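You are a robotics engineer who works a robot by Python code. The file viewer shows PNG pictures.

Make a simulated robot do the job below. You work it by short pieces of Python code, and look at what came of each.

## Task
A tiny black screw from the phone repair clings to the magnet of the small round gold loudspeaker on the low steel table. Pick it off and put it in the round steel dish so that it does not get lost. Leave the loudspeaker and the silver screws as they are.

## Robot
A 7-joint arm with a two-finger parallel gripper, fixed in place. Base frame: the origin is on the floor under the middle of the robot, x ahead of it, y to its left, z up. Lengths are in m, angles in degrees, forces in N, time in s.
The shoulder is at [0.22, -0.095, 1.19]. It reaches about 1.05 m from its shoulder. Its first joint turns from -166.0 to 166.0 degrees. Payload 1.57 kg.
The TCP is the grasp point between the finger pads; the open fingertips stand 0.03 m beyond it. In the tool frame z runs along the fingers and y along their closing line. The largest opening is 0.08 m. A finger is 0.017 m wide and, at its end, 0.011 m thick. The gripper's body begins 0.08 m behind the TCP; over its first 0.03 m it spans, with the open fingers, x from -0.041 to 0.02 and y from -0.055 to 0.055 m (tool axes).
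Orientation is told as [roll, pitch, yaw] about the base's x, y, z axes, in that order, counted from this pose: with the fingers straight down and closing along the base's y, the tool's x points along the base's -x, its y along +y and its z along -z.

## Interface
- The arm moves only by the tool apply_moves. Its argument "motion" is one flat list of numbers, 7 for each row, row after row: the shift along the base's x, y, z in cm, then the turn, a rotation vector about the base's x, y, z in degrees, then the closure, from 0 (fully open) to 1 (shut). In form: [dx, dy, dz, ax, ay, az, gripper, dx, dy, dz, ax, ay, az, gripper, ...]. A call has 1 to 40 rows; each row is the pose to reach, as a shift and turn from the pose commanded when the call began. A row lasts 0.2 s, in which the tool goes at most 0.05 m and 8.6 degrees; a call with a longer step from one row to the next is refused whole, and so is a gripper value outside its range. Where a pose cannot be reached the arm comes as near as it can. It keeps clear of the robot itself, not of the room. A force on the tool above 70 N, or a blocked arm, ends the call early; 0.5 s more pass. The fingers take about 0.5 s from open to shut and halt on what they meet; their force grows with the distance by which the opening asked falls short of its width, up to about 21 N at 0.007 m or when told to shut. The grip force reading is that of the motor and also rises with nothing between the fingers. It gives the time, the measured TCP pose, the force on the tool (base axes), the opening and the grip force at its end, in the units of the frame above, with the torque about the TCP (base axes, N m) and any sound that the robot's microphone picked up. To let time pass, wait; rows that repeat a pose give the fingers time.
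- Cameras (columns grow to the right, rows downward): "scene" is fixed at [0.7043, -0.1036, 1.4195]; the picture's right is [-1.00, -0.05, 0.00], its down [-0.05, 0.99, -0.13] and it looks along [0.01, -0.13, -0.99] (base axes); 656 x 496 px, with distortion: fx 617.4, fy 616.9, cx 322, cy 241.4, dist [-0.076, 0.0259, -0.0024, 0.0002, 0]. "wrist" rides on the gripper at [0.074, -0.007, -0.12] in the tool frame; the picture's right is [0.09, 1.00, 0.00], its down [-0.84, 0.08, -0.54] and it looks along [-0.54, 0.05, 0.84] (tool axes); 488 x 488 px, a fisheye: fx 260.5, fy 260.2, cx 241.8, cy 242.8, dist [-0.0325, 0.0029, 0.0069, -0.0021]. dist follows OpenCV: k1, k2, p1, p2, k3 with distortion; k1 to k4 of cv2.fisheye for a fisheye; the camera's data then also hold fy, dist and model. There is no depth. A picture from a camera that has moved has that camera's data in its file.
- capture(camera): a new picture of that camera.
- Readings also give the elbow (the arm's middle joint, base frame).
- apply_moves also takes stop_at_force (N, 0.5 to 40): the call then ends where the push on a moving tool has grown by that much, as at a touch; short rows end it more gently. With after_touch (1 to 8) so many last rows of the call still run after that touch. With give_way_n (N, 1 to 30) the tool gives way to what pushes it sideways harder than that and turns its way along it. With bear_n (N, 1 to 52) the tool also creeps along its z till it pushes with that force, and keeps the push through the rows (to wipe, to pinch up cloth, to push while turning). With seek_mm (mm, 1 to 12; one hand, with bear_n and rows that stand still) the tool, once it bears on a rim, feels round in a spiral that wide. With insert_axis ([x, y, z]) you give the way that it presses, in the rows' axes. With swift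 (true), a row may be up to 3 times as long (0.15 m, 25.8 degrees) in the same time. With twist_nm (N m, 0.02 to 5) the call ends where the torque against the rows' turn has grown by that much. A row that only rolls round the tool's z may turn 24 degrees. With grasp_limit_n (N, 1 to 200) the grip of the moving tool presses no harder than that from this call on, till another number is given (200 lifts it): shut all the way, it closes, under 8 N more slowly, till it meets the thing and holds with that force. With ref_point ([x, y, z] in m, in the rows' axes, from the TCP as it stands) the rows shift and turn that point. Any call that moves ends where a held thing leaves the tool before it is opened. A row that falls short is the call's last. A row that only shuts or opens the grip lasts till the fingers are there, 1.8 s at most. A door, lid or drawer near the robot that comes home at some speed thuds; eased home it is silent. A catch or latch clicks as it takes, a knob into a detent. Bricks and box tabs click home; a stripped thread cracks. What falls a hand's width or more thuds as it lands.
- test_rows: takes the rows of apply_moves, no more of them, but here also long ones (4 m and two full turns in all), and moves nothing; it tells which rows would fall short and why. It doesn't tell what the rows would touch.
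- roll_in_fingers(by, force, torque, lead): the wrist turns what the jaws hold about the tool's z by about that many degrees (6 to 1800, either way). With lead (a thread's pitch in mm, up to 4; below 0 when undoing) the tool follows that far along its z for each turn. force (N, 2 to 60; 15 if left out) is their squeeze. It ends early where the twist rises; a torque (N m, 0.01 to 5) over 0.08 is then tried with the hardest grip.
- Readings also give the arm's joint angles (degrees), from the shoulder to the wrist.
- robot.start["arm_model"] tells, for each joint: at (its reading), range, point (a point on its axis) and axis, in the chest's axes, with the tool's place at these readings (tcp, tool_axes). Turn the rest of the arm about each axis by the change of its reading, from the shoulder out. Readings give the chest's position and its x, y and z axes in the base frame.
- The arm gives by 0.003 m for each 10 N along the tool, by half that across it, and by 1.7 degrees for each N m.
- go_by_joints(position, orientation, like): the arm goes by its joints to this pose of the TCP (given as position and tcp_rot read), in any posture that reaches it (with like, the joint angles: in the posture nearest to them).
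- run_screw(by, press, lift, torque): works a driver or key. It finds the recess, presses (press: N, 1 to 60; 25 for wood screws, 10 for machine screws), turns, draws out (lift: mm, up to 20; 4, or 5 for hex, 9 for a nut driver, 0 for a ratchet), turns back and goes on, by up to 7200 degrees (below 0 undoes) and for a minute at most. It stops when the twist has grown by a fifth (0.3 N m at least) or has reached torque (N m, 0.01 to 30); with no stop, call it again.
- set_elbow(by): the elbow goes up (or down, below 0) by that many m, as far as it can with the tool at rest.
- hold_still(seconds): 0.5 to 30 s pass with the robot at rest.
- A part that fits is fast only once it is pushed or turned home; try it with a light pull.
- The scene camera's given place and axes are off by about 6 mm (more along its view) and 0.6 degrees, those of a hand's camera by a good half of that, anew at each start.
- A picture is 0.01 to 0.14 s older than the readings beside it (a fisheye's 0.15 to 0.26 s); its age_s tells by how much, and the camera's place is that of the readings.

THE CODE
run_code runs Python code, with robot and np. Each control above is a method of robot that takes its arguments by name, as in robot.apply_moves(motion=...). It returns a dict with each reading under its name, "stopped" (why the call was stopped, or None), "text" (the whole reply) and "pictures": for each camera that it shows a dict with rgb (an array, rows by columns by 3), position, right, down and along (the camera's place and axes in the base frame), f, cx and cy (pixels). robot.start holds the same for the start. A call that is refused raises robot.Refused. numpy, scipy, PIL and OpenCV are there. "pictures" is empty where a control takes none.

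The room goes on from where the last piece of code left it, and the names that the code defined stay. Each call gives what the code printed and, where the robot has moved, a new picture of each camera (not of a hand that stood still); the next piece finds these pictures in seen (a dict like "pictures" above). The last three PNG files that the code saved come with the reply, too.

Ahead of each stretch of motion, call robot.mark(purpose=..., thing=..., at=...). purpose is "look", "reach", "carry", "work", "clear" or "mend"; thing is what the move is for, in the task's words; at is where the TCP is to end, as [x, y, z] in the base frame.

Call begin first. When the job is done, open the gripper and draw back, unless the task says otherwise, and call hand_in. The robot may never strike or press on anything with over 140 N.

Request:
begin()

```text
The code runs in /workdir/runs/start0.
time: 0.0
position: [0.5202, -0.3542, 0.7971]
tcp_rot: [0.2, 0.1, 0.0]
ft_force: [-0.1, -0.8, 0.0]
wrist_torque: [-0.03, 0.0, -0.01]
opening: 0.0797
gripper_force: 0.2
joint angles: [40.2, 54.3, -0.4, 129.1, -4.9, -3.9, -33.6]
elbow: [0.508, -0.3387, 1.4123]
chest position: [0.22, -0.0016, 1.1884]
chest axes: [[1.0, -0.0002, -0.0009], [0.0002, 1.0, 0.0013], [0.0009, -0.0013, 1.0]]
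at 0 s; pictures: scene, wrist
```

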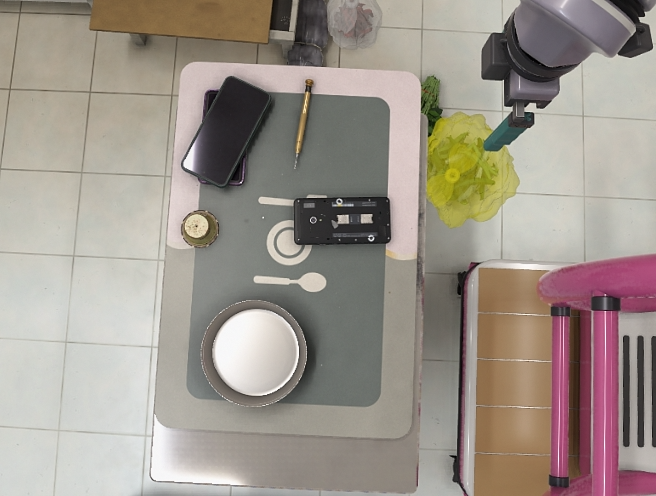

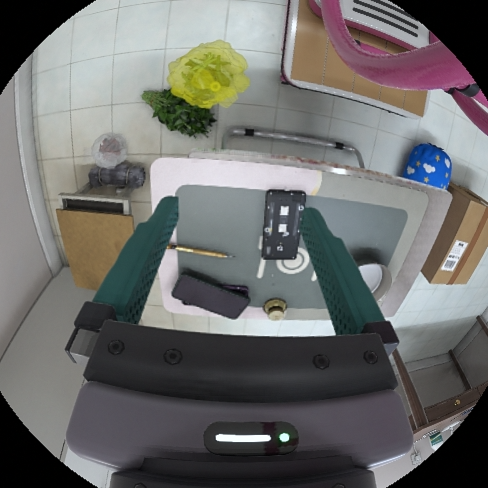

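```python
from PIL import Image
import cv2
s=robot.start
print(s.keys())
for k,v in s['pictures'].items():
    print(k,{a:b for a,b in v.items() if a!='rgb'})
print(s['arm_model'])
sc=s['pictures']['scene']['rgb']; wr=s['pictures']['wrist']['rgb']
def crop(img,x0,y0,x1,y1,k,name):
    im=Image.fromarray(np.asarray(img)[y0:y1,x0:x1].astype(np.uint8)).resize(((x1-x0)*k,(y1-y0)*k),Image.BICUBIC); im.save(name)
crop(sc,165,190,285,270,8,'a.png')
crop(sc,140,50,440,440,3,'b.png')
crop(wr,230,230,330,340,9,'c.png')
```

```text
dict_keys(['stopped', 'text', 'time', 'position', 'tcp_rot', 'ft_force', 'wrist_torque', 'opening', 'gripper_force', 'joint angles', 'elbow', 'chest position', 'chest axes', 'pictures', 'arm_model'])
scene {'position': array([ 0.7043, -0.1036,  1.4195]), 'right': array([-0.9989, -0.0461,  0.    ]), 'down': array([-0.0457,  0.9902, -0.1318]), 'along': array([ 0.0061, -0.1316, -0.9913]), 'f': 617.4, 'cx': 322.0, 'cy': 241.4, 'fy': 616.9, 'dist': array([-0.076 ,  0.0259, -0.0024,  0.0002,  0.    ]), 'model': 'radial', 'age_s': 0.031}
wrist {'position': array([ 0.4487, -0.3583,  0.9177]), 'right': array([-9.190e-02,  9.958e-01, -9.000e-04]), 'down': array([0.8373, 0.0778, 0.5413]), 'along': array([ 0.539 ,  0.049 , -0.8408]), 'f': 260.5, 'cx': 241.8, 'cy': 242.8, 'fy': 260.2, 'dist': array([-0.0325,  0.0029,  0.0069, -0.0021]), 'model': 'fisheye', 'age_s': 0.197}
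{'at': [40.18, 54.29, -0.44, 129.07, -4.87, -3.91, -33.6], 'range': [[-164.0, 164.0], [-84.0, 118.0], [-147.0, 147.0], [2.0, 147.0], [-164.0, 164.0], [-164.0, 164.0], [-172.0, 172.0]], 'point': [[-0.001, -0.0936, -0.1492], [-0.0011, -0.0934, 0.0008], [0.0797, -0.1616, 0.0771], [0.2862, -0.3363, 0.2221], [0.3111, -0.3587, 0.0967], [0.2986, -0.3503, -0.165], [0.2987, -0.3504, -0.235]], 'axis': [[0.0009, -0.0013, -1.0], [0.6452, 0.764, -0.0004], [0.6198, -0.5232, 0.5849], [0.6486, 0.7611, -0.0066], [-0.0477, 0.032, -0.9984], [0.4799, 0.7203, -0.5008], [0.0009, -0.0015, -1.0]], 'slides': [False, False, False, False, False, False, False], 'tcp': [0.2988, -0.3506, -0.39], 'tool_axes': [[-1.0, 0.0003, -0.0009], [0.0003, 1.0, -0.0015], [0.0009, -0.0015, -1.0]]}
at 0 s; pictures: a.png, b.png, c.png
```

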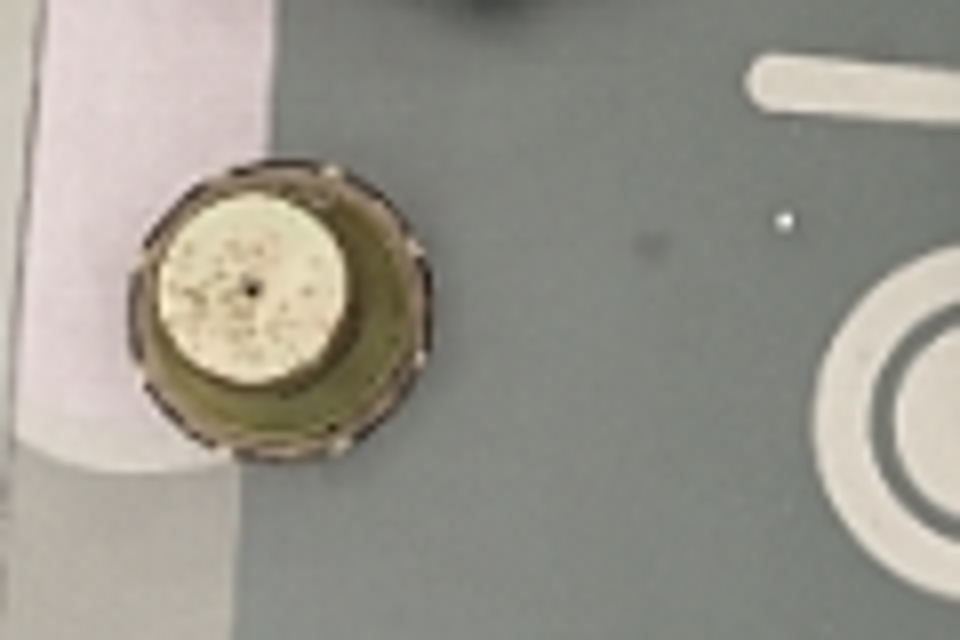

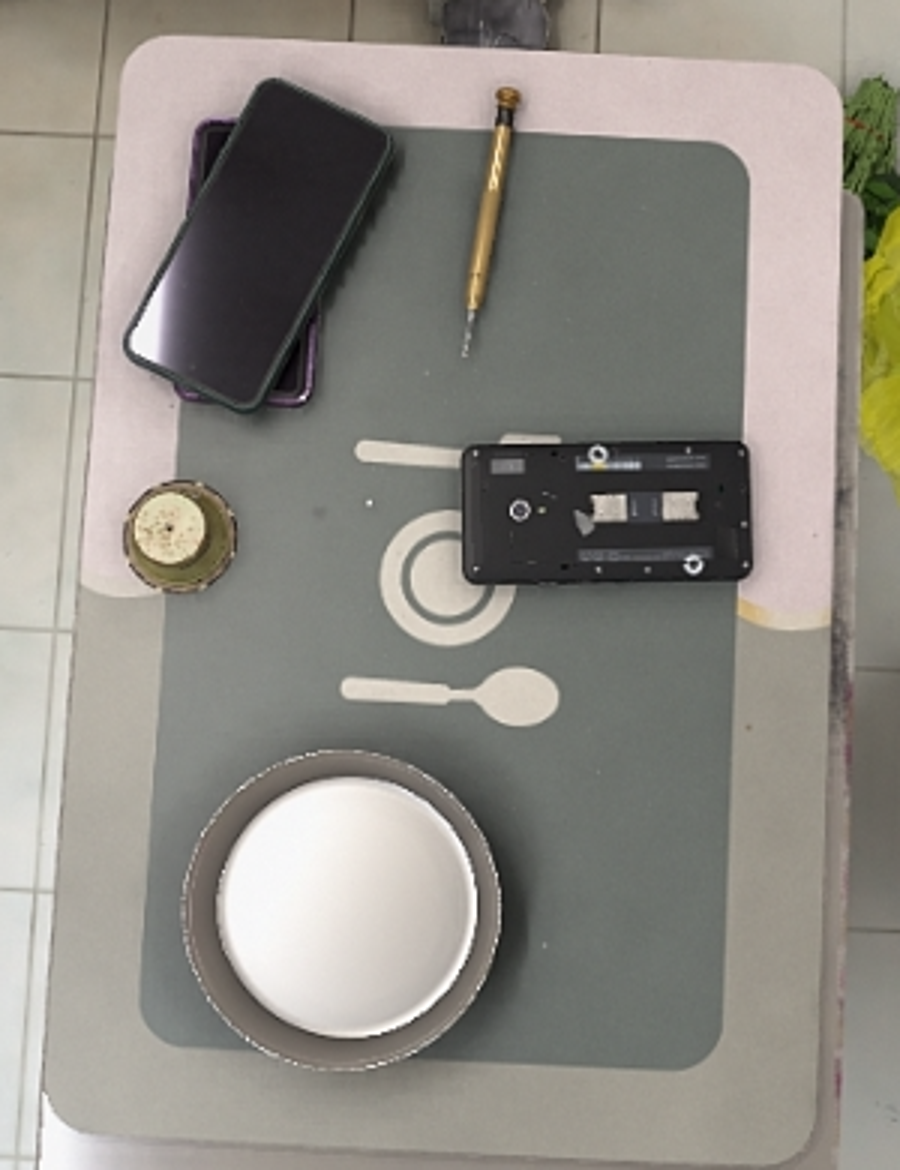

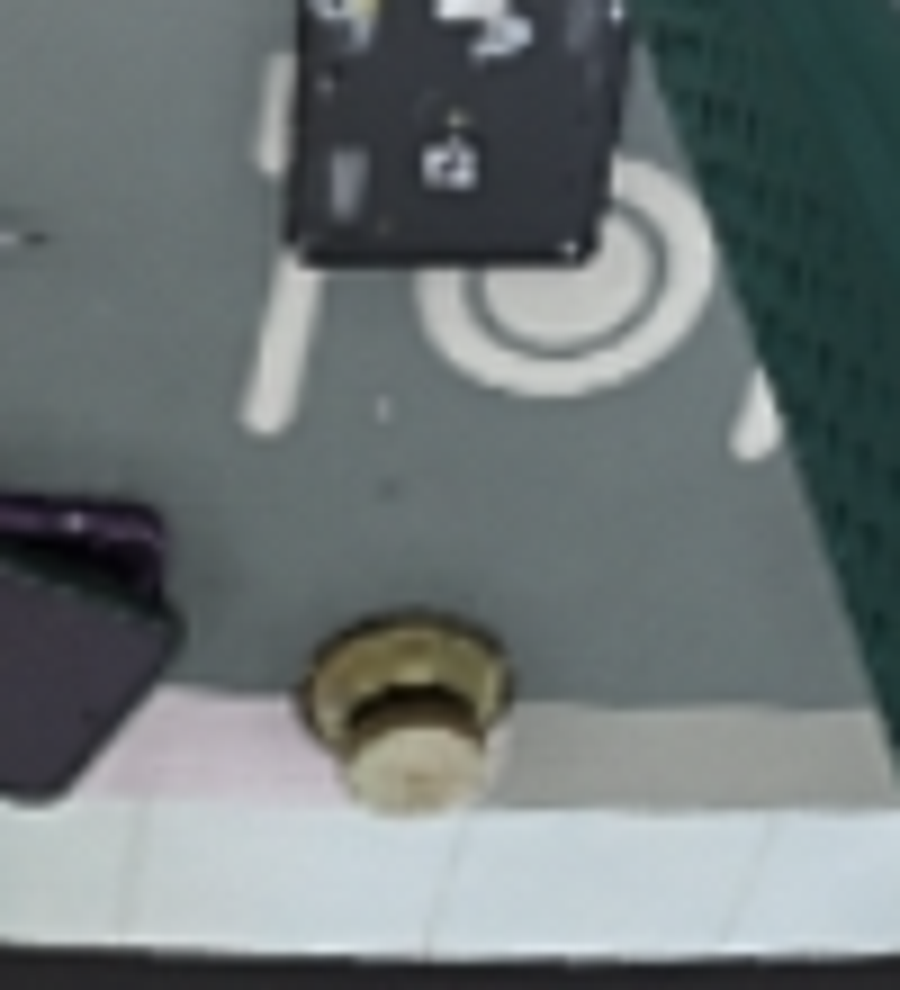

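```python
def Kof(p): return np.array([[p['f'],0,p['cx']],[0,p.get('fy',p['f']),p['cy']],[0,0,1.]])
def Rof(p): return np.array([p['right'],p['down'],p['along']]).T
def ray(p,u,v):
    pt=np.array([[[u,v]]],float)
    if p['model']=='fisheye': n=cv2.fisheye.undistortPoints(pt,Kof(p),np.array(p['dist']))
    else: n=cv2.undistortPoints(pt,Kof(p),np.array(p['dist']))
    d=Rof(p)@np.array([n[0,0,0],n[0,0,1],1.]); return np.array(p['position']),d/np.linalg.norm(d)
def proj(p,X):
    c=(np.atleast_2d(X)-p['position'])@Rof(p)
    if p['model']=='fisheye': o=cv2.fisheye.projectPoints(c.reshape(-1,1,3),np.zeros(3),np.zeros(3),Kof(p),np.array(p['dist']))[0]
    else: o=cv2.projectPoints(c.reshape(-1,1,3),np.zeros(3),np.zeros(3),Kof(p),np.array(p['dist']))[0]
    return o.reshape(-1,2)
def tri(rays):
    A=np.zeros((3,3));b=np.zeros(3)
    for o,d in rays:
        M=np.eye(3)-np.outer(d,d);A+=M;b+=M@o
    X=np.linalg.solve(A,b)
    return X,[float(np.linalg.norm(np.cross(X-o,d))) for o,d in rays]
def onz(p,u,v,z):
    o,d=ray(p,u,v); return o+d*(z-o[2])/d[2]
S0=s['pictures']['scene'];W0=s['pictures']['wrist']
def cp(x0,y0,k,u,v): return (x0+u/k-0.5,y0+v/k-0.5)
pairs={'mag':(cp(165,190,8,253,289),cp(230,230,9,415,770)),
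'silver':(cp(165,190,8,785,220),cp(230,230,9,383,408)),
'dark':(cp(165,190,8,651,243),cp(230,230,9,390,487)),
'knife':(cp(165,190,8,748,83),cp(230,230,9,266,432)),
'spoon':(cp(140,50,3,341,688),cp(230,230,9,750,460)),
'cam':(cp(140,50,3,520,510),cp(230,230,9,449,165)),
'spk':(cp(165,190,8,281,310),cp(230,230,9,408,690)),
}
for k,(a,b) in pairs.items():
    print(k,tri([ray(S0,*a),ray(W0,*b)]))
```

```text
mag (array([ 0.89756242, -0.23828737,  0.51698713]), [3.568313943859545e-05, 3.568313943843723e-05])
silver (array([ 0.80256776, -0.26064753,  0.48529937]), [0.0005947605916766779, 0.0005947605916766426])
dark (array([ 0.82794577, -0.25482639,  0.48529662]), [0.0007785119750628765, 0.000778511975063035])
knife (array([ 0.81151264, -0.28748073,  0.4859376 ]), [1.3981023893275839e-05, 1.3981023893199941e-05])
spoon (array([ 0.81109723, -0.16491558,  0.4874948 ]), [0.0005605171083234953, 0.0005605171083235046])
cam (array([ 0.72525042, -0.25900343,  0.49433186]), [0.00036774045697297056, 0.0003677404569730753])
spk (array([ 0.89768087, -0.23813157,  0.48833097]), [0.0007277373389194019, 0.0007277373389194168])
at 0 s; pictures: none, as the robot has not moved
```

```python
p0=np.array(s['position'])
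def t(P,rv=(0,0,0)):
    d=(np.array(P)-p0)*100
    r=robot.test_rows(motion=[*d,*rv,0.5]); print(P,rv,r['text'])
t([0.898,-0.238,0.60]);t([0.898,-0.238,0.547]);t([0.898,-0.238,0.545],(0,-10,0));t([0.898,-0.238,0.545],(0,0,90));t([0.898,-0.238,0.545],(0,0,-90));t([0.898,-0.238,0.545],(0,0,45));t([0.898,-0.238,0.545],(0,0,-45))
for z in (0.49,0.51,0.53):
    print(z,onz(S0,*cp(140,50,3,342,910),z),onz(S0,*cp(140,50,3,182,910),z),onz(S0,*cp(140,50,3,501,910),z), onz(S0,*cp(140,50,3,348,907),z))
t([0.80,-0.06,0.53])
crop(wr,330,240,420,330,9,'c.png')
# several stills for a cleaner picture
acc=[np.asarray(robot.capture(camera='scene')['pictures']['scene']['rgb'],float) for i in range(6)]
m=np.mean(acc,0); print(np.std(acc,0).mean())
crop(m,175,204,225,254,18,'a.png')
```

```text
[0.898, -0.238, 0.6] (0, 0, 0) every row is in reach
[0.898, -0.238, 0.547] (0, 0, 0) every row is in reach
[0.898, -0.238, 0.545] (0, -10, 0) every row is in reach
[0.898, -0.238, 0.545] (0, 0, 90) every row is in reach
[0.898, -0.238, 0.545] (0, 0, -90) every row is in reach
[0.898, -0.238, 0.545] (0, 0, 45) every row is in reach
[0.898, -0.238, 0.545] (0, 0, -45) every row is in reach
0.49 [ 0.80420622 -0.05481517  0.49      ] [ 0.88389595 -0.05074506  0.49      ] [ 0.72534293 -0.05863054  0.49      ] [ 0.80130986 -0.05643906  0.49      ]
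0.51 [ 0.80205655 -0.05586487  0.51      ] [ 0.8800316  -0.05188233  0.51      ] [ 0.72489015 -0.05959814  0.51      ] [ 0.79922251 -0.05745382  0.51      ]
0.53 [ 0.79990687 -0.05691457  0.53      ] [ 0.87616724 -0.05301961  0.53      ] [ 0.72443737 -0.06056575  0.53      ] [ 0.79713515 -0.05846858  0.53      ]
[0.8, -0.06, 0.53] (0, 0, 0) every row is in reach
0.6626537774112083
at 0 s; pictures: scene, wrist, c.png, a.png
```

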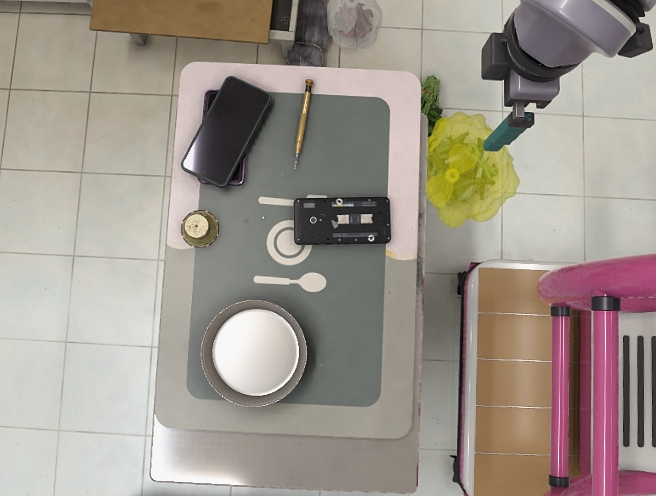

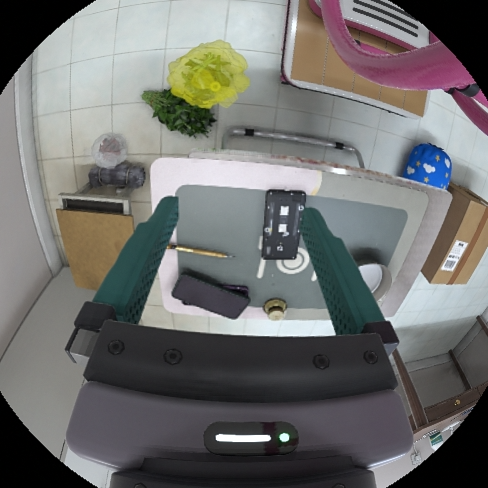

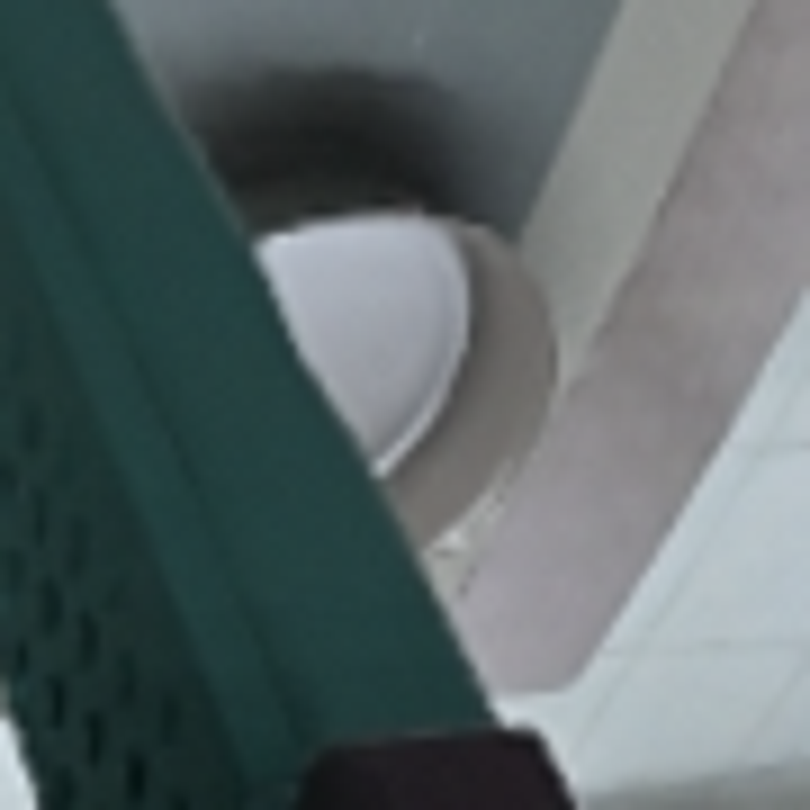

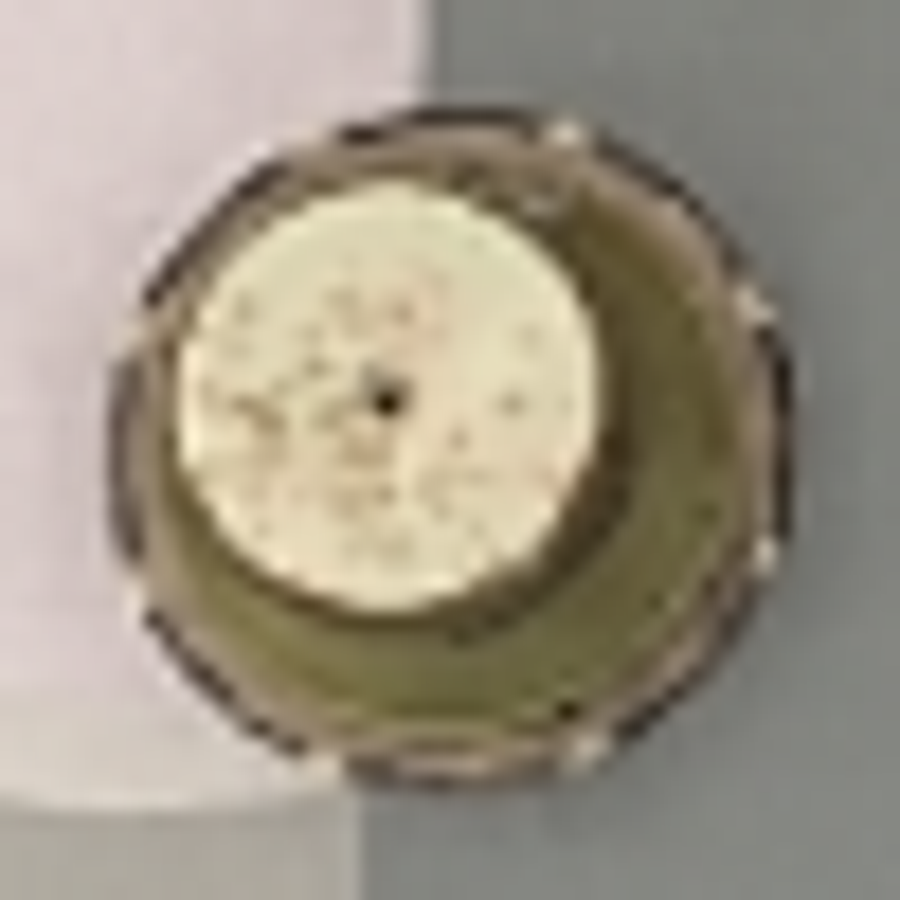

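```python
cmd=np.array(s['position'],float); grip=0.0
log=[]
def mj(t): return 10*t**3-15*t**4+6*t**5
def sm(t): return 0.5-0.5*np.cos(np.pi*t)
def go(P,g=None,n=8,rv=(0,0,0),**kw):
    global cmd,grip
    g=grip if g is None else g
    d=(np.array(P)-cmd)*100; rows=[]
    for i in range(1,n+1):
        a=sm(i/n); rows+=[*(d*a),*(np.array(rv)*a),grip+(g-grip)*a]
    r=robot.apply_moves(motion=[float(x) for x in rows],**kw)
    cmd=np.array(P,float); grip=g; log.append(r); print(r['text']); return r
robot.mark(purpose='reach',thing='tiny black screw on the loudspeaker magnet',at=[0.893,-0.238,0.585])
r=go([0.893,-0.238,0.585],0.75,n=16)
W1=robot.capture(camera='wrist')['pictures']['wrist']
print({a:b for a,b in W1.items() if a!='rgb'})
print(proj(W1,[0.8976,-0.2383,0.517]))
crop(W1['rgb'],190,130,310,250,8,'a.png')
```

```text
time: 5.0
position: [0.8929, -0.2355, 0.5872]
tcp_rot: [0.3, 0.2, -0.1]
ft_force: [-0.5, 0.0, 1.4]
wrist_torque: [-0.03, 0.02, 0.01]
opening: 0.0199
gripper_force: 0.1
joint angles: [10.2, 96.5, -3.6, 47.5, -4.6, 42.3, -25.7]
elbow: [0.6375, -0.1721, 1.1008]
joints allow a turn about the tool's z of: [230.0, -170.0]
chest position: [0.221, -0.0018, 1.19]
chest axes: [[1.0, 0.0, -0.0012], [0.0, 1.0, 0.0009], [0.0012, -0.0009, 1.0]]
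{'position': array([ 0.8205, -0.2405,  0.7068]), 'right': array([-0.0891,  0.996 ,  0.0032]), 'down': array([0.8403, 0.0734, 0.5371]), 'along': array([ 0.5347,  0.0505, -0.8435]), 'f': 260.5, 'cx': 241.8, 'cy': 242.8, 'fy': 260.2, 'dist': array([-0.0325,  0.0029,  0.0069, -0.0021]), 'model': 'fisheye', 'age_s': 0.202}
[[235.04846004 195.60311393]]
at 5 s; pictures: scene, wrist, a.png
```

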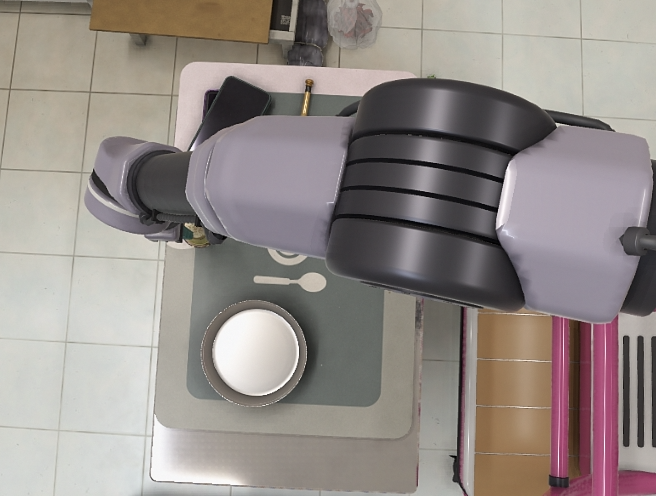

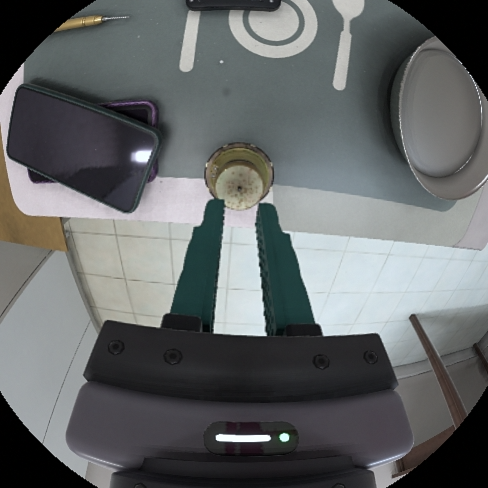

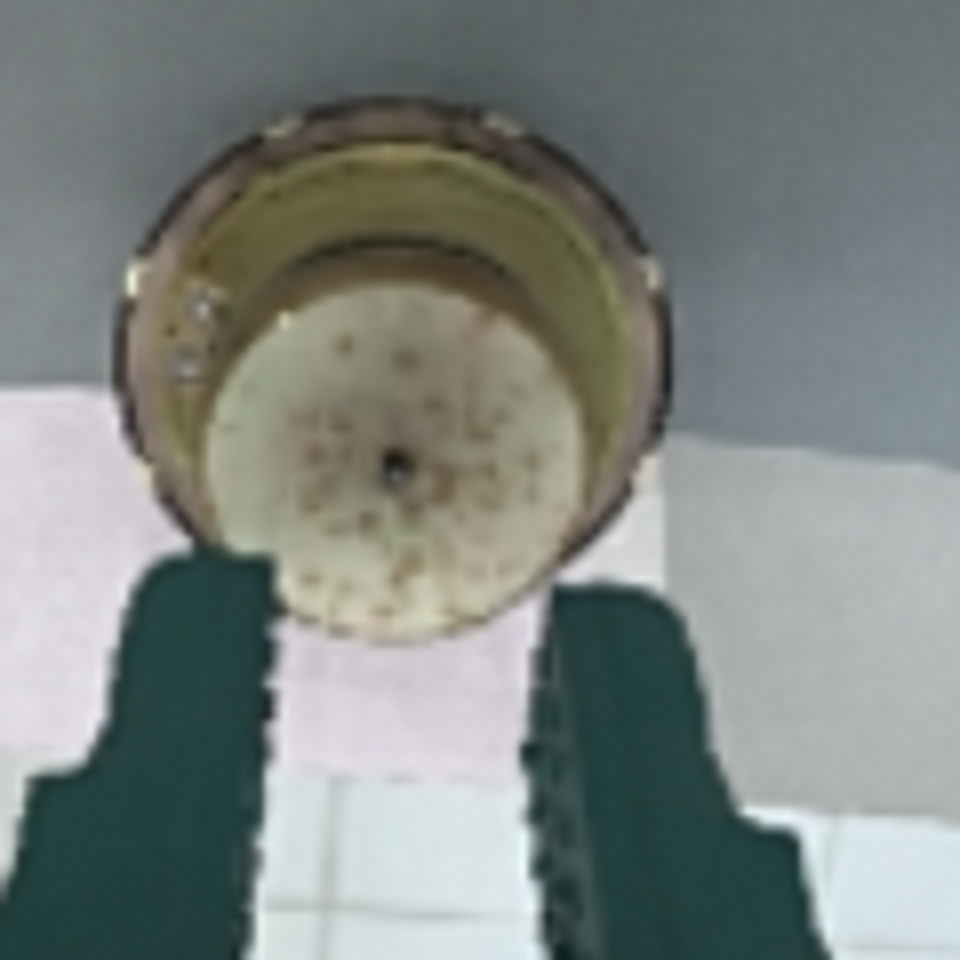

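```python
def avg(cam='wrist',n=6):
    ps=[robot.capture(camera=cam)['pictures'][cam] for i in range(n)]
    p=dict(ps[-1]); p['rgb']=np.mean([np.asarray(q['rgb'],float) for q in ps],0); return p
W1=avg()
crop(W1['rgb'],224,173,254,203,30,'a.png')
crop(W1['rgb'],160,0,380,120,5,'b.png')
crop(W1['rgb'],370,20,488,220,5,'c.png')
from scipy.spatial.transform import Rotation as Ro
def toolR(r): return Ro.from_euler('xyz',r['tcp_rot'],degrees=True).as_matrix()@np.diag([-1,1,-1.])
R1=toolR(r);P1=np.array(r['position'])
for x in (-0.0085,0,0.0085):
    for y in(-0.01,0.01):
        print(x,y,proj(W1,P1+R1@np.array([x,y,0.03])))
print('obs',cp(190,130,8,274,557),cp(190,130,8,553,585))
print(R1.T@(W1['position']-P1))
print(tri([ray(S0,*cp(175,204,18,387,398)),ray(W1,*cp(190,130,8,395,465))]))
print(tri([ray(W0,*pairs['mag'][1]),ray(W1,*cp(190,130,8,395,465))]))
```

```text
-0.0085 -0.01 [[222.61215259 223.08516845]]
-0.0085 0.01 [[253.10775521 225.52981744]]
0 -0.01 [[223.3536968 211.4197104]]
0 0.01 [[254.59235607 213.97054195]]
0.0085 -0.01 [[224.16055574 199.23542921]]
0.0085 0.01 [[256.12872035 201.89688822]]
obs (223.75, 199.125) (258.625, 202.625)
[ 0.0728082  -0.00450139 -0.11937178]
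(array([ 0.89762828, -0.23775597,  0.50549312]), [0.0033571958341780212, 0.003357195834178082])
(array([ 0.88906927, -0.23817944,  0.52361137]), [0.002286137384473609, 0.0022861373844734983])
at 5 s; pictures: a.png, b.png, c.png
```

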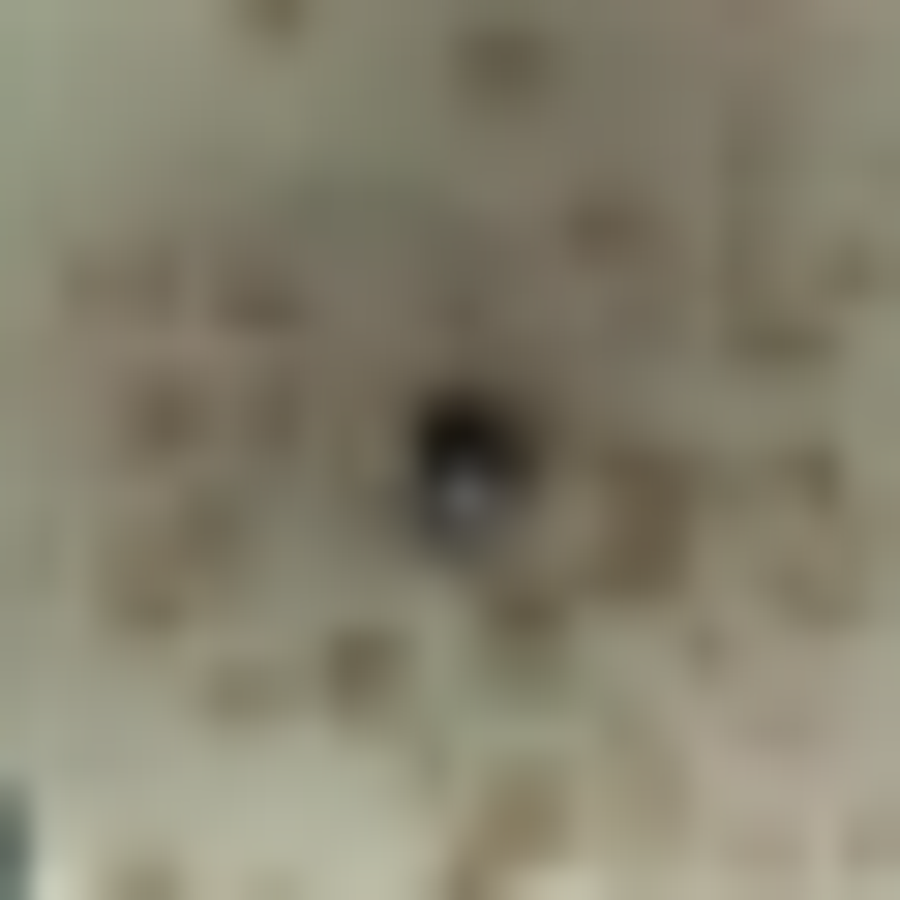

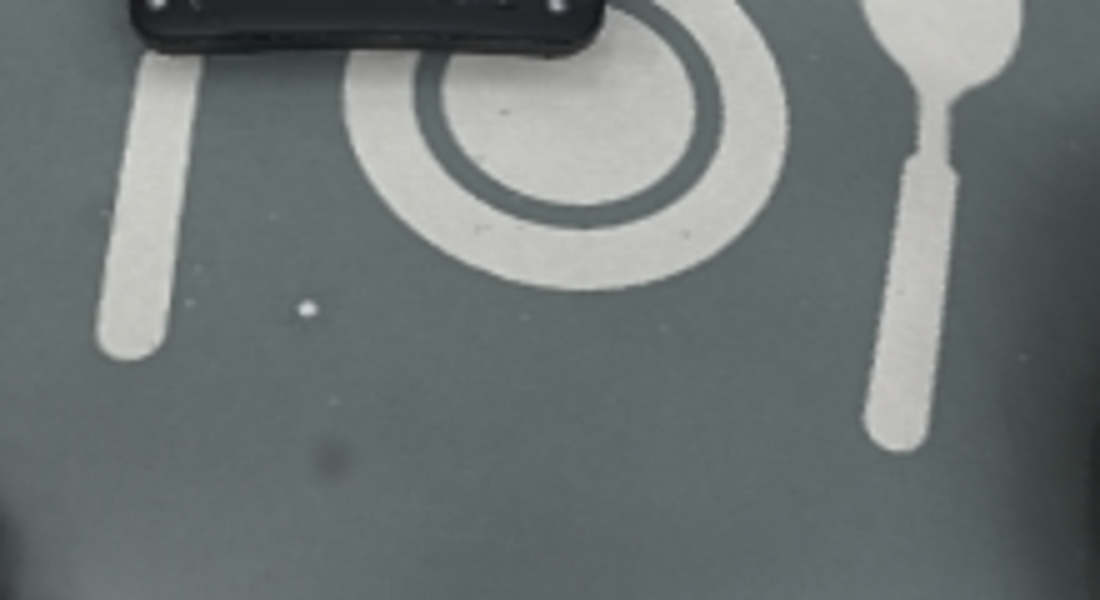

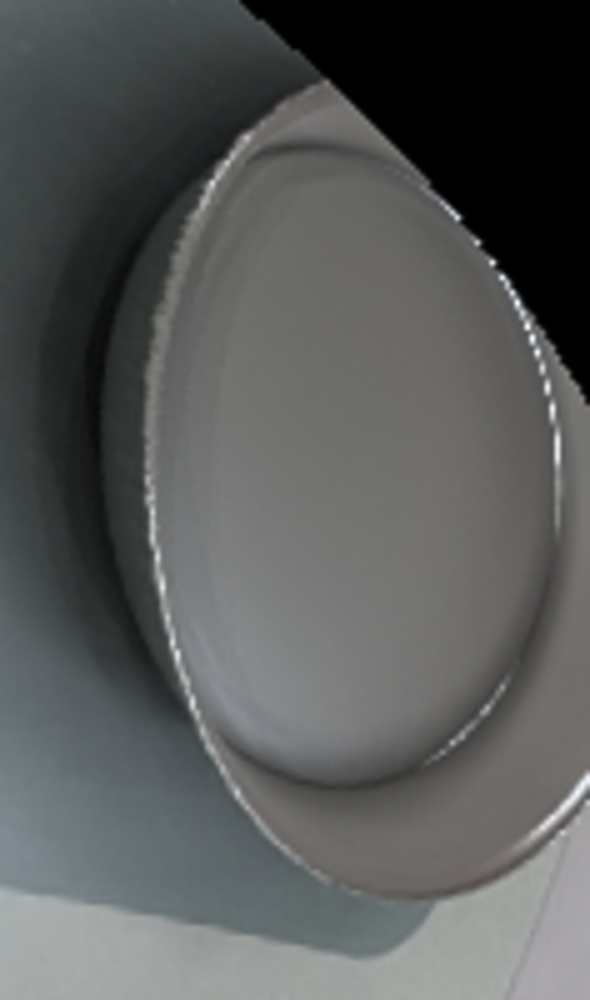

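```python
from scipy.optimize import least_squares
crop(W0['rgb'],195,235,325,325,8,'a.png')
crop(W1['rgb'],195,190,295,260,10,'b.png')
crop(W0['rgb'],140,180,340,250,6,'c.png')
print(seen['wrist']['position'],W1['position'])
```

```text
[ 0.8205 -0.2405  0.7068] [ 0.8205 -0.2405  0.7068]
at 5 s; pictures: a.png, b.png, c.png
```

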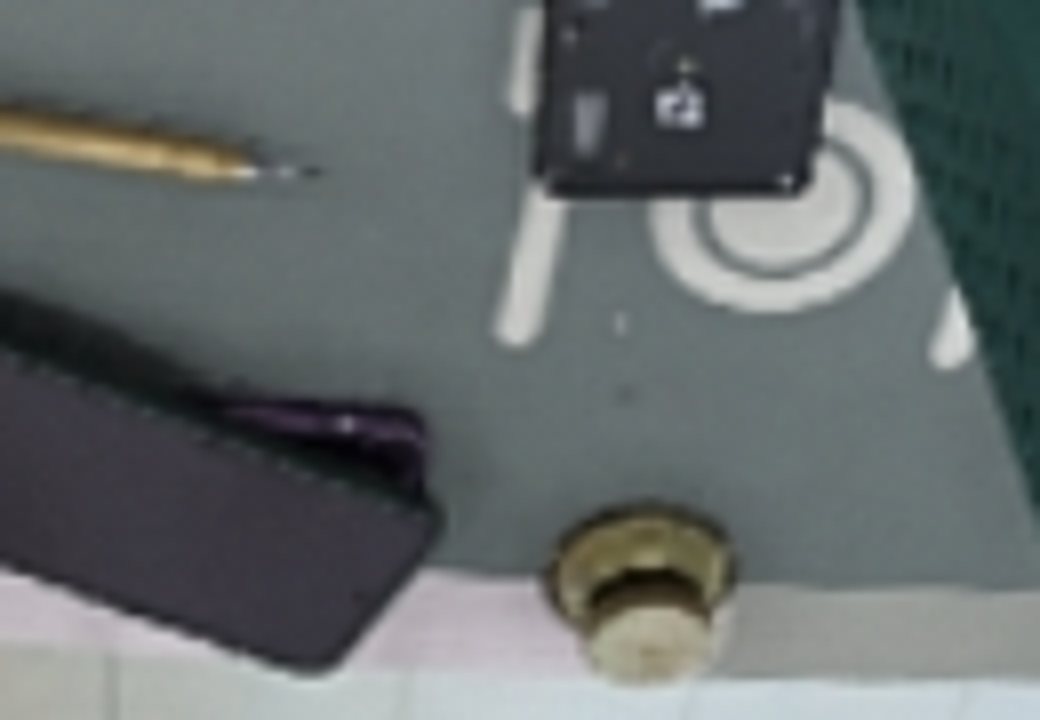

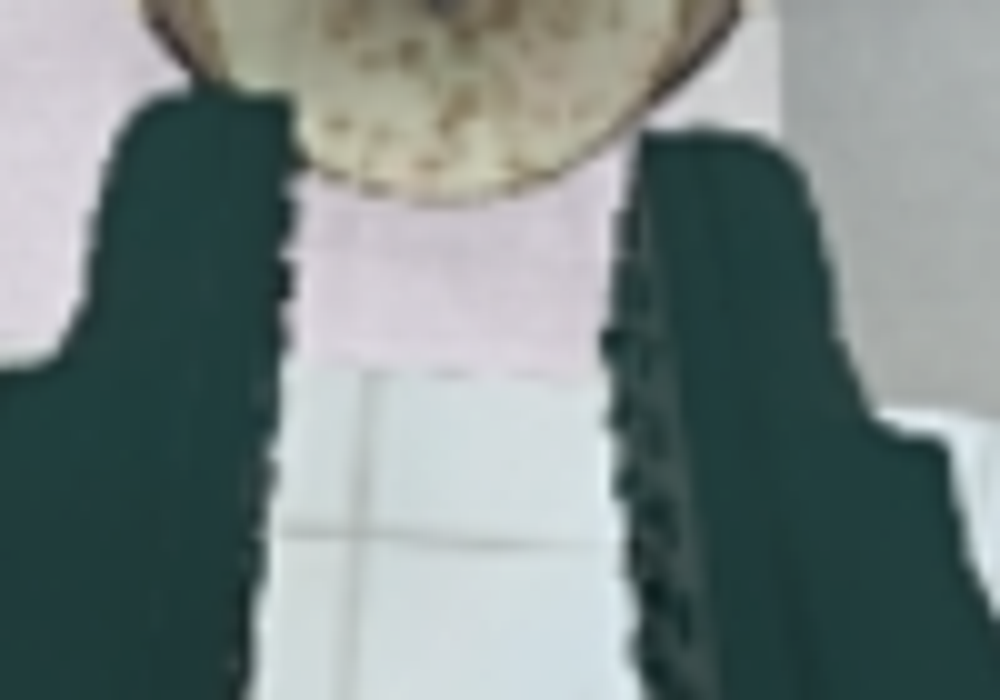

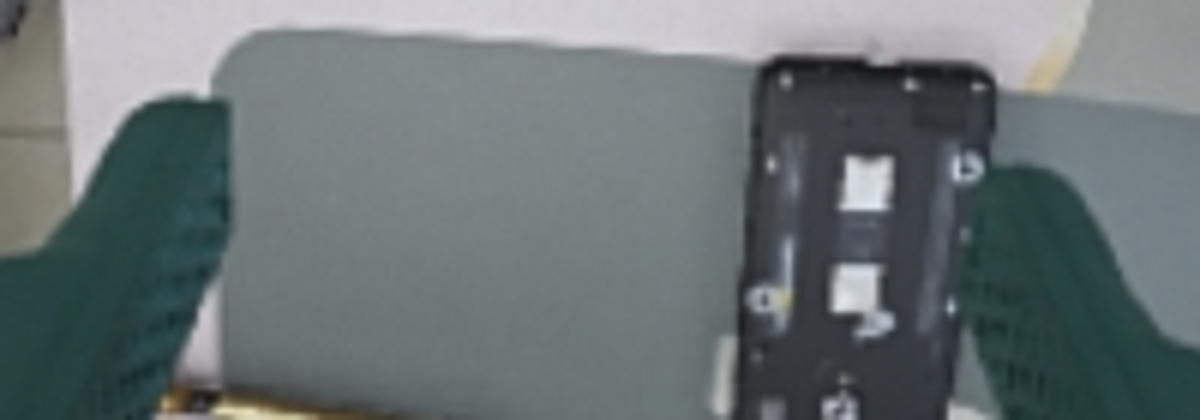

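```python
obs={ # name: {view: px}
'mag':{'S0':cp(175,204,18,390,397),'W0':cp(195,235,8,648,645),'W1':cp(190,130,8,394,462)},
'silver':{'S0':pairs['silver'][0],'W0':cp(195,235,8,620,320),'W1':cp(160,0,5,307,309)},
'dark':{'S0':pairs['dark'][0],'W0':cp(195,235,8,627,393),'W1':cp(160,0,5,332,459)},
'knife':{'S0':cp(165,190,8,745,82),'W0':cp(195,235,8,514,348),'W1':cp(160,0,5,127,360)},
'spoon':{'S0':cp(140,50,3,341,688),'W0':cp(195,235,8,946,370),'W1':cp(160,0,5,897,451)},
'cam':{'S0':pairs['cam'][0],'W0':cp(195,235,8,681,105)},
'ps':{'S0':cp(140,50,3,475.5,568.5),'W0':cp(195,235,8,787,181),'W1':cp(160,0,5,557,3)},
'spk':{'S0':cp(175,204,18,453,447),'W1':cp(190,130,8,393,362)},
}
views={'S0':S0,'W0':W0,'W1':W1}; reads={'W0':s,'W1':r}
fing=[('W0',-1,cp(140,180,6,230,99)),('W0',1,cp(140,180,6,990,167)),('W1',-1,cp(195,190,10,293,95)),('W1',1,cp(195,190,10,640,131))]
def adj(p,e):
    q=dict(p);R=Rof(p);q['position']=np.array(p['position'])+R@e[:3];R2=R@Ro.from_rotvec(e[3:6]).as_matrix()
    q['right'],q['down'],q['along']=R2.T;return q
# nominal mount from the brief
def bundle():
    names=list(obs); wv=[k for k in views if k!='S0']
    X0=[tri([ray(views[v],*obs[n][v]) for v in obs[n]])[0] for n in names]
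    def unpack(x):
        es,ew,fp=x[:6],x[6:12],x[12:15];ev=x[15:15+6*len(wv)].reshape(-1,6);X=x[15+6*len(wv):].reshape(-1,3)
        V={'S0':adj(S0,es)}
        for k,e in zip(wv,ev):V[k]=adj(views[k],ew+e)
        return es,ew,fp,ev,X,V
    def f(x):
        es,ew,fp,ev,X,V=unpack(x);o=[]
        for n,Xi in zip(names,X):
            for v,px in obs[n].items(): o+=list((proj(V[v],Xi)[0]-px)/(0.35 if n!='spk' else 1))
        for v,sg,px in fing:
            rd=reads[v];Pt=np.array(rd['position'])+toolR(rd)@np.array([fp[0],sg*(rd['opening']/2+fp[1]),fp[2]])
            o+=list((proj(adj(views[v],ew),Pt)[0]-px)/1.2)
        o+=list(es/np.array([.004,.004,.007,.007,.007,.007]))+list(ew/np.array([.0025]*3+[.004]*3))+list((ev/np.array([.0006]*3+[.002]*3)).ravel())
        o+=[(fp[0]-0.007)/0.002,fp[1]/0.001,(fp[2]-0.03)/0.0007]
        return np.array(o)
    x0=np.r_[np.zeros(12),0.007,0,0.03,np.zeros(6*len(wv)),np.ravel(X0)]
    sol=least_squares(f,x0,x_scale=0.001)
    es,ew,fp,ev,X,V=unpack(sol.x);C=np.linalg.inv(sol.jac.T@sol.jac);sd=np.sqrt(np.diag(C))[15+6*len(wv):].reshape(-1,3)
    print('cost',2*sol.cost,len(sol.fun)-len(x0));print('es',es.round(4),'ew',ew.round(4),'fp',fp.round(4));print(ev.round(4))
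    for n,a,b in zip(names,X,sd):print(n,a.round(4),b.round(4))
    return dict(zip(names,X)),V,ew,fp
PX,V,ew,fp=bundle()
```

```text
cost 22.19007050738616 28
es [ 0.0021 -0.0004 -0.0008  0.0007  0.0068 -0.0019] ew [-0.0019 -0.      0.0006 -0.002   0.0051 -0.003 ] fp [0.0068 0.0008 0.03  ]
[[ 0.0004  0.     -0.0001 -0.0004  0.0024 -0.0005]
 [-0.0004 -0.      0.0001 -0.0002 -0.0008 -0.0002]]
mag [ 0.887  -0.2378  0.5279] [0.002  0.0008 0.0031]
silver [ 0.7931 -0.2602  0.4971] [0.0018 0.0009 0.0026]
dark [ 0.818  -0.2542  0.4981] [0.0018 0.0009 0.0028]
knife [ 0.8025 -0.2868  0.4995] [0.0018 0.0009 0.0026]
spoon [ 0.8021 -0.166   0.4989] [0.0018 0.001  0.0027]
cam [ 0.7169 -0.2587  0.5071] [0.0019 0.001  0.0026]
ps [ 0.7374 -0.2283  0.5067] [0.0018 0.0009 0.0024]
spk [ 0.8872 -0.2381  0.4976] [0.0033 0.0011 0.0092]
at 5 s; pictures: none, as the robot has not moved
```

```python
robot.mark(purpose='reach',thing='tiny black screw on the loudspeaker magnet',at=[0.887,-0.238,0.569])
r2=go(cmd+np.array([-0.0058,-0.0023,-0.018]),0.85,n=5)
W2=avg()
print(W2['position'],toolR(r2).T@(W2['position']-r2['position']))
print(proj(adj(W2,ew),PX['mag']))
crop(W2['rgb'],190,140,290,240,10,'a.png')
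crop(W2['rgb'],160,0,380,120,5,'b.png')
```

```text
time: 6.5
position: [0.8847, -0.2374, 0.5688]
tcp_rot: [0.2, 0.1, -0.1]
ft_force: [0.0, -1.0, -0.9]
wrist_torque: [0.0, 0.01, 0.03]
opening: 0.0123
gripper_force: 0.0
joint angles: [10.5, 98.6, -3.6, 45.9, -4.6, 41.5, -25.6]
elbow: [0.6373, -0.1736, 1.0838]
joints allow a turn about the tool's z of: [230.0, -170.0]
chest position: [0.221, -0.0018, 1.19]
chest axes: [[1.0, 0.0, -0.0012], [0.0, 1.0, 0.0009], [0.0012, -0.0009, 1.0]]
[ 0.8143 -0.2439  0.6891] [ 0.0705984  -0.00620332 -0.12019935]
[[242.45406356 204.02891739]]
at 7 s; pictures: scene, wrist, a.png, b.png
```

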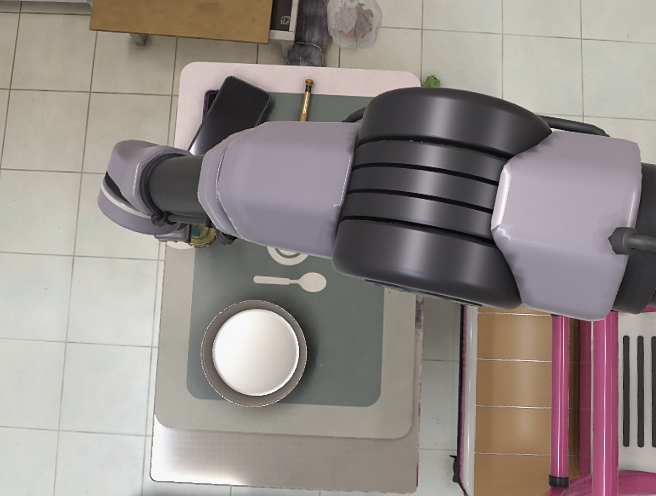

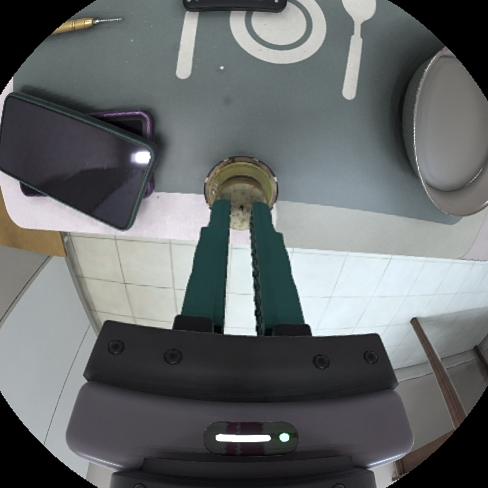

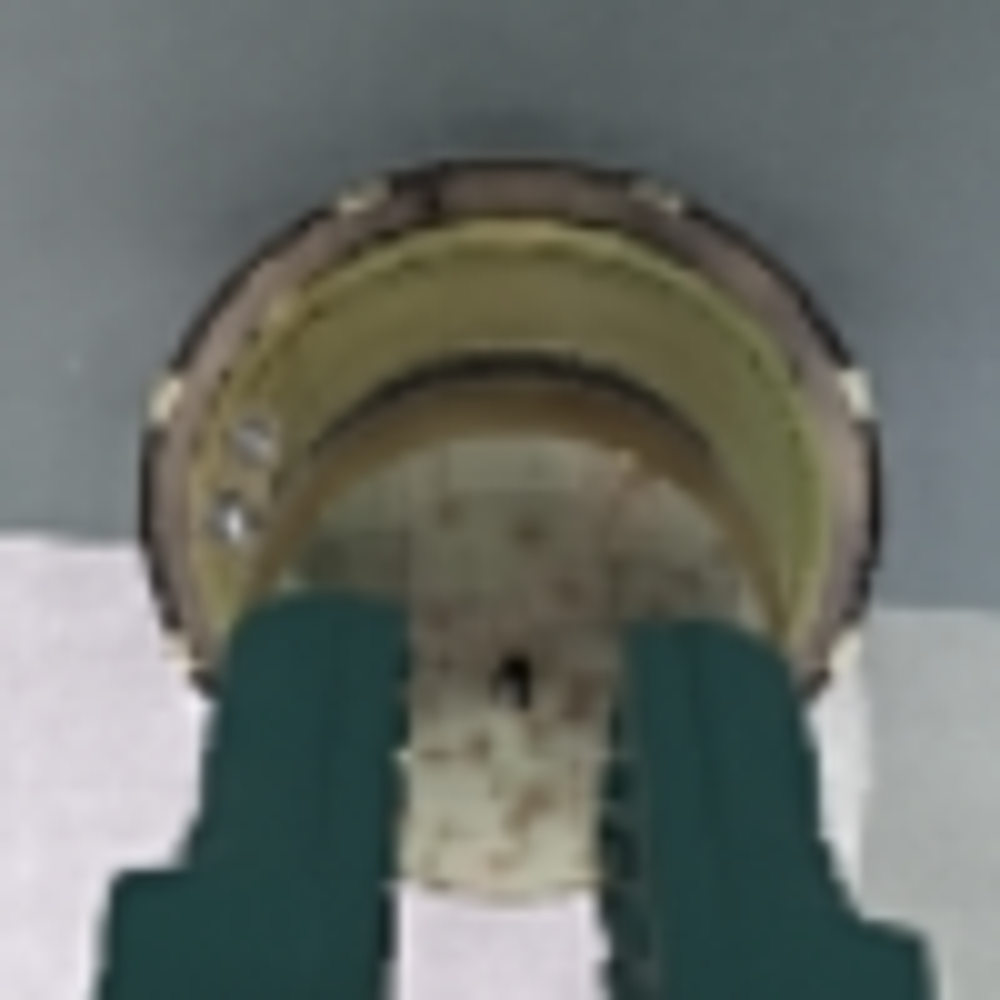

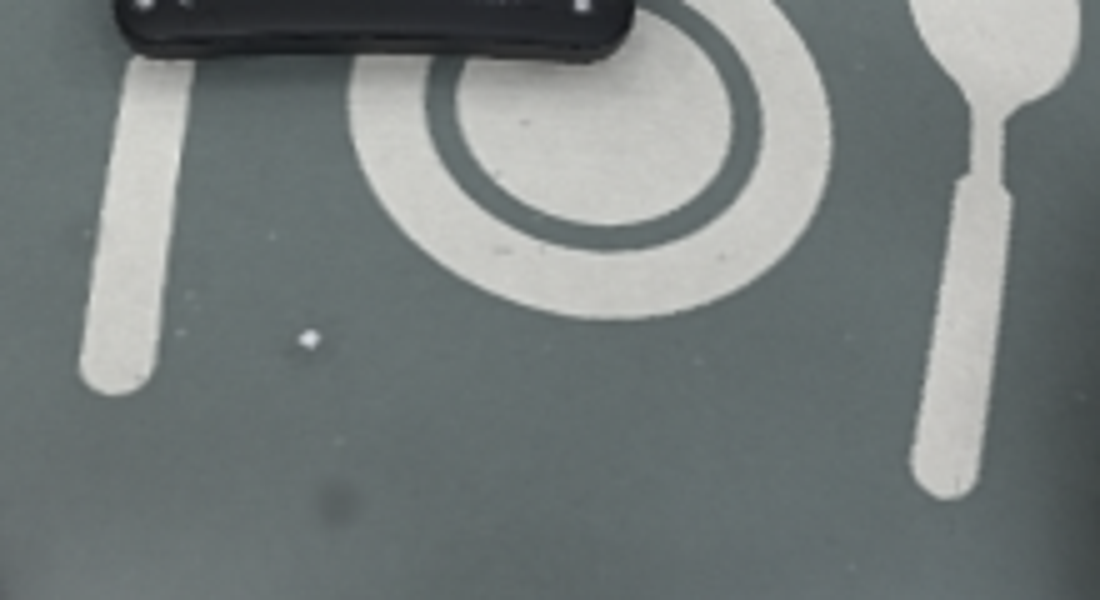

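```python
views['W2']=W2; reads['W2']=r2
obs['silver']['W2']=cp(160,0,5,309,339);obs['dark']['W2']=cp(160,0,5,337,502);obs['knife']['W2']=cp(160,0,5,114,396);obs['spoon']['W2']=cp(160,0,5,945,500);obs['ps']['W2']=cp(160,0,5,582,3)
obs['mag']['W2']=cp(190,140,10,513,672)
obs['spot1']={'W1':cp(190,130,8,346,345),'W2':cp(190,140,10,449,512)}
obs['spot2']={'W1':cp(190,130,8,407,358),'W2':cp(190,140,10,527,532)}
obs['spot3']={'W1':cp(190,130,8,369,521),'W2':cp(190,140,10,479,744)}
obs['shead']={'W1':cp(224,173,30,464,494),'W2':cp(190,140,10,510,692)}
fing+=[('W2',-1,cp(190,140,10,409,598)),('W2',1,cp(190,140,10,622,620))]
# take the TCP from the camera's place, as the TCP readings are noisy
offs=np.mean([toolR(reads[k]).T@(views[k]['position']-reads[k]['position']) for k in reads],0);print(offs)
for k in reads:
    reads[k]=dict(reads[k]);reads[k]['position']=views[k]['position']-toolR(reads[k])@offs;print(k,reads[k]['position'])
PX,V,ew,fp=bundle()
rd=reads['W2'];print('rel tool',toolR(rd).T@(PX['mag']-rd['position']),toolR(rd).T@(PX['shead']-rd['position']))
for sg in(-1,1):print(proj(adj(W2,ew),rd['position']+toolR(rd)@np.array([fp[0],sg*(rd['opening']/2+fp[1]),fp[2]])))
print(fing[-2:])
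crop(W2['rgb'],226,192,256,222,30,'a.png')
```

```text
[ 0.07170566 -0.00479472 -0.12001991]
W0 [ 0.52019611 -0.35308636  0.79757259]
W1 [ 0.89179573 -0.23520135  0.58655727]
W2 [ 0.8858051  -0.23881116  0.56897259]
cost 23.48575903077019 48
es [ 0.0019 -0.0004 -0.0009  0.0003  0.0064 -0.0013] ew [-0.001  -0.0005  0.0007 -0.003   0.0043 -0.0029] fp [0.0066 0.0006 0.0299]
[[ 0.0003  0.0001 -0.0001 -0.0008  0.002  -0.0005]
 [-0.0008  0.0005  0.0002 -0.0013 -0.0015 -0.0002]
 [ 0.0005 -0.0006 -0.0001  0.0012  0.0007  0.    ]]
mag [ 0.8876 -0.2376  0.5282] [0.0019 0.0006 0.0029]
silver [ 0.7937 -0.2599  0.4969] [0.0017 0.0007 0.0025]
dark [ 0.8184 -0.2539  0.4981] [0.0017 0.0007 0.0026]
knife [ 0.8031 -0.2865  0.4992] [0.0017 0.0007 0.0025]
spoon [ 0.8028 -0.1657  0.4985] [0.0017 0.0009 0.0025]
cam [ 0.7175 -0.2584  0.5068] [0.0018 0.0009 0.0025]
ps [ 0.7379 -0.2281  0.5064] [0.0018 0.0007 0.0023]
spk [ 0.8879 -0.238   0.4973] [0.0032 0.001  0.0091]
spot1 [ 0.8773 -0.2428  0.526 ] [0.0026 0.0006 0.0058]
spot2 [ 0.8775 -0.2374  0.5278] [0.0026 0.0006 0.0057]
spot3 [ 0.894  -0.2393  0.5269] [0.0029 0.0006 0.0056]
shead [ 0.8874 -0.2376  0.5321] [0.0027 0.0006 0.0054]
rel tool [-0.00182854  0.00110309  0.0407538 ] [-0.00162121  0.00109182  0.03691328]
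[[230.30585303 199.40193592]]
[[252.02500952 201.29905536]]
[('W2', -1, (230.4, 199.3)), ('W2', 1, (251.7, 201.5))]
at 7 s; pictures: a.png
```

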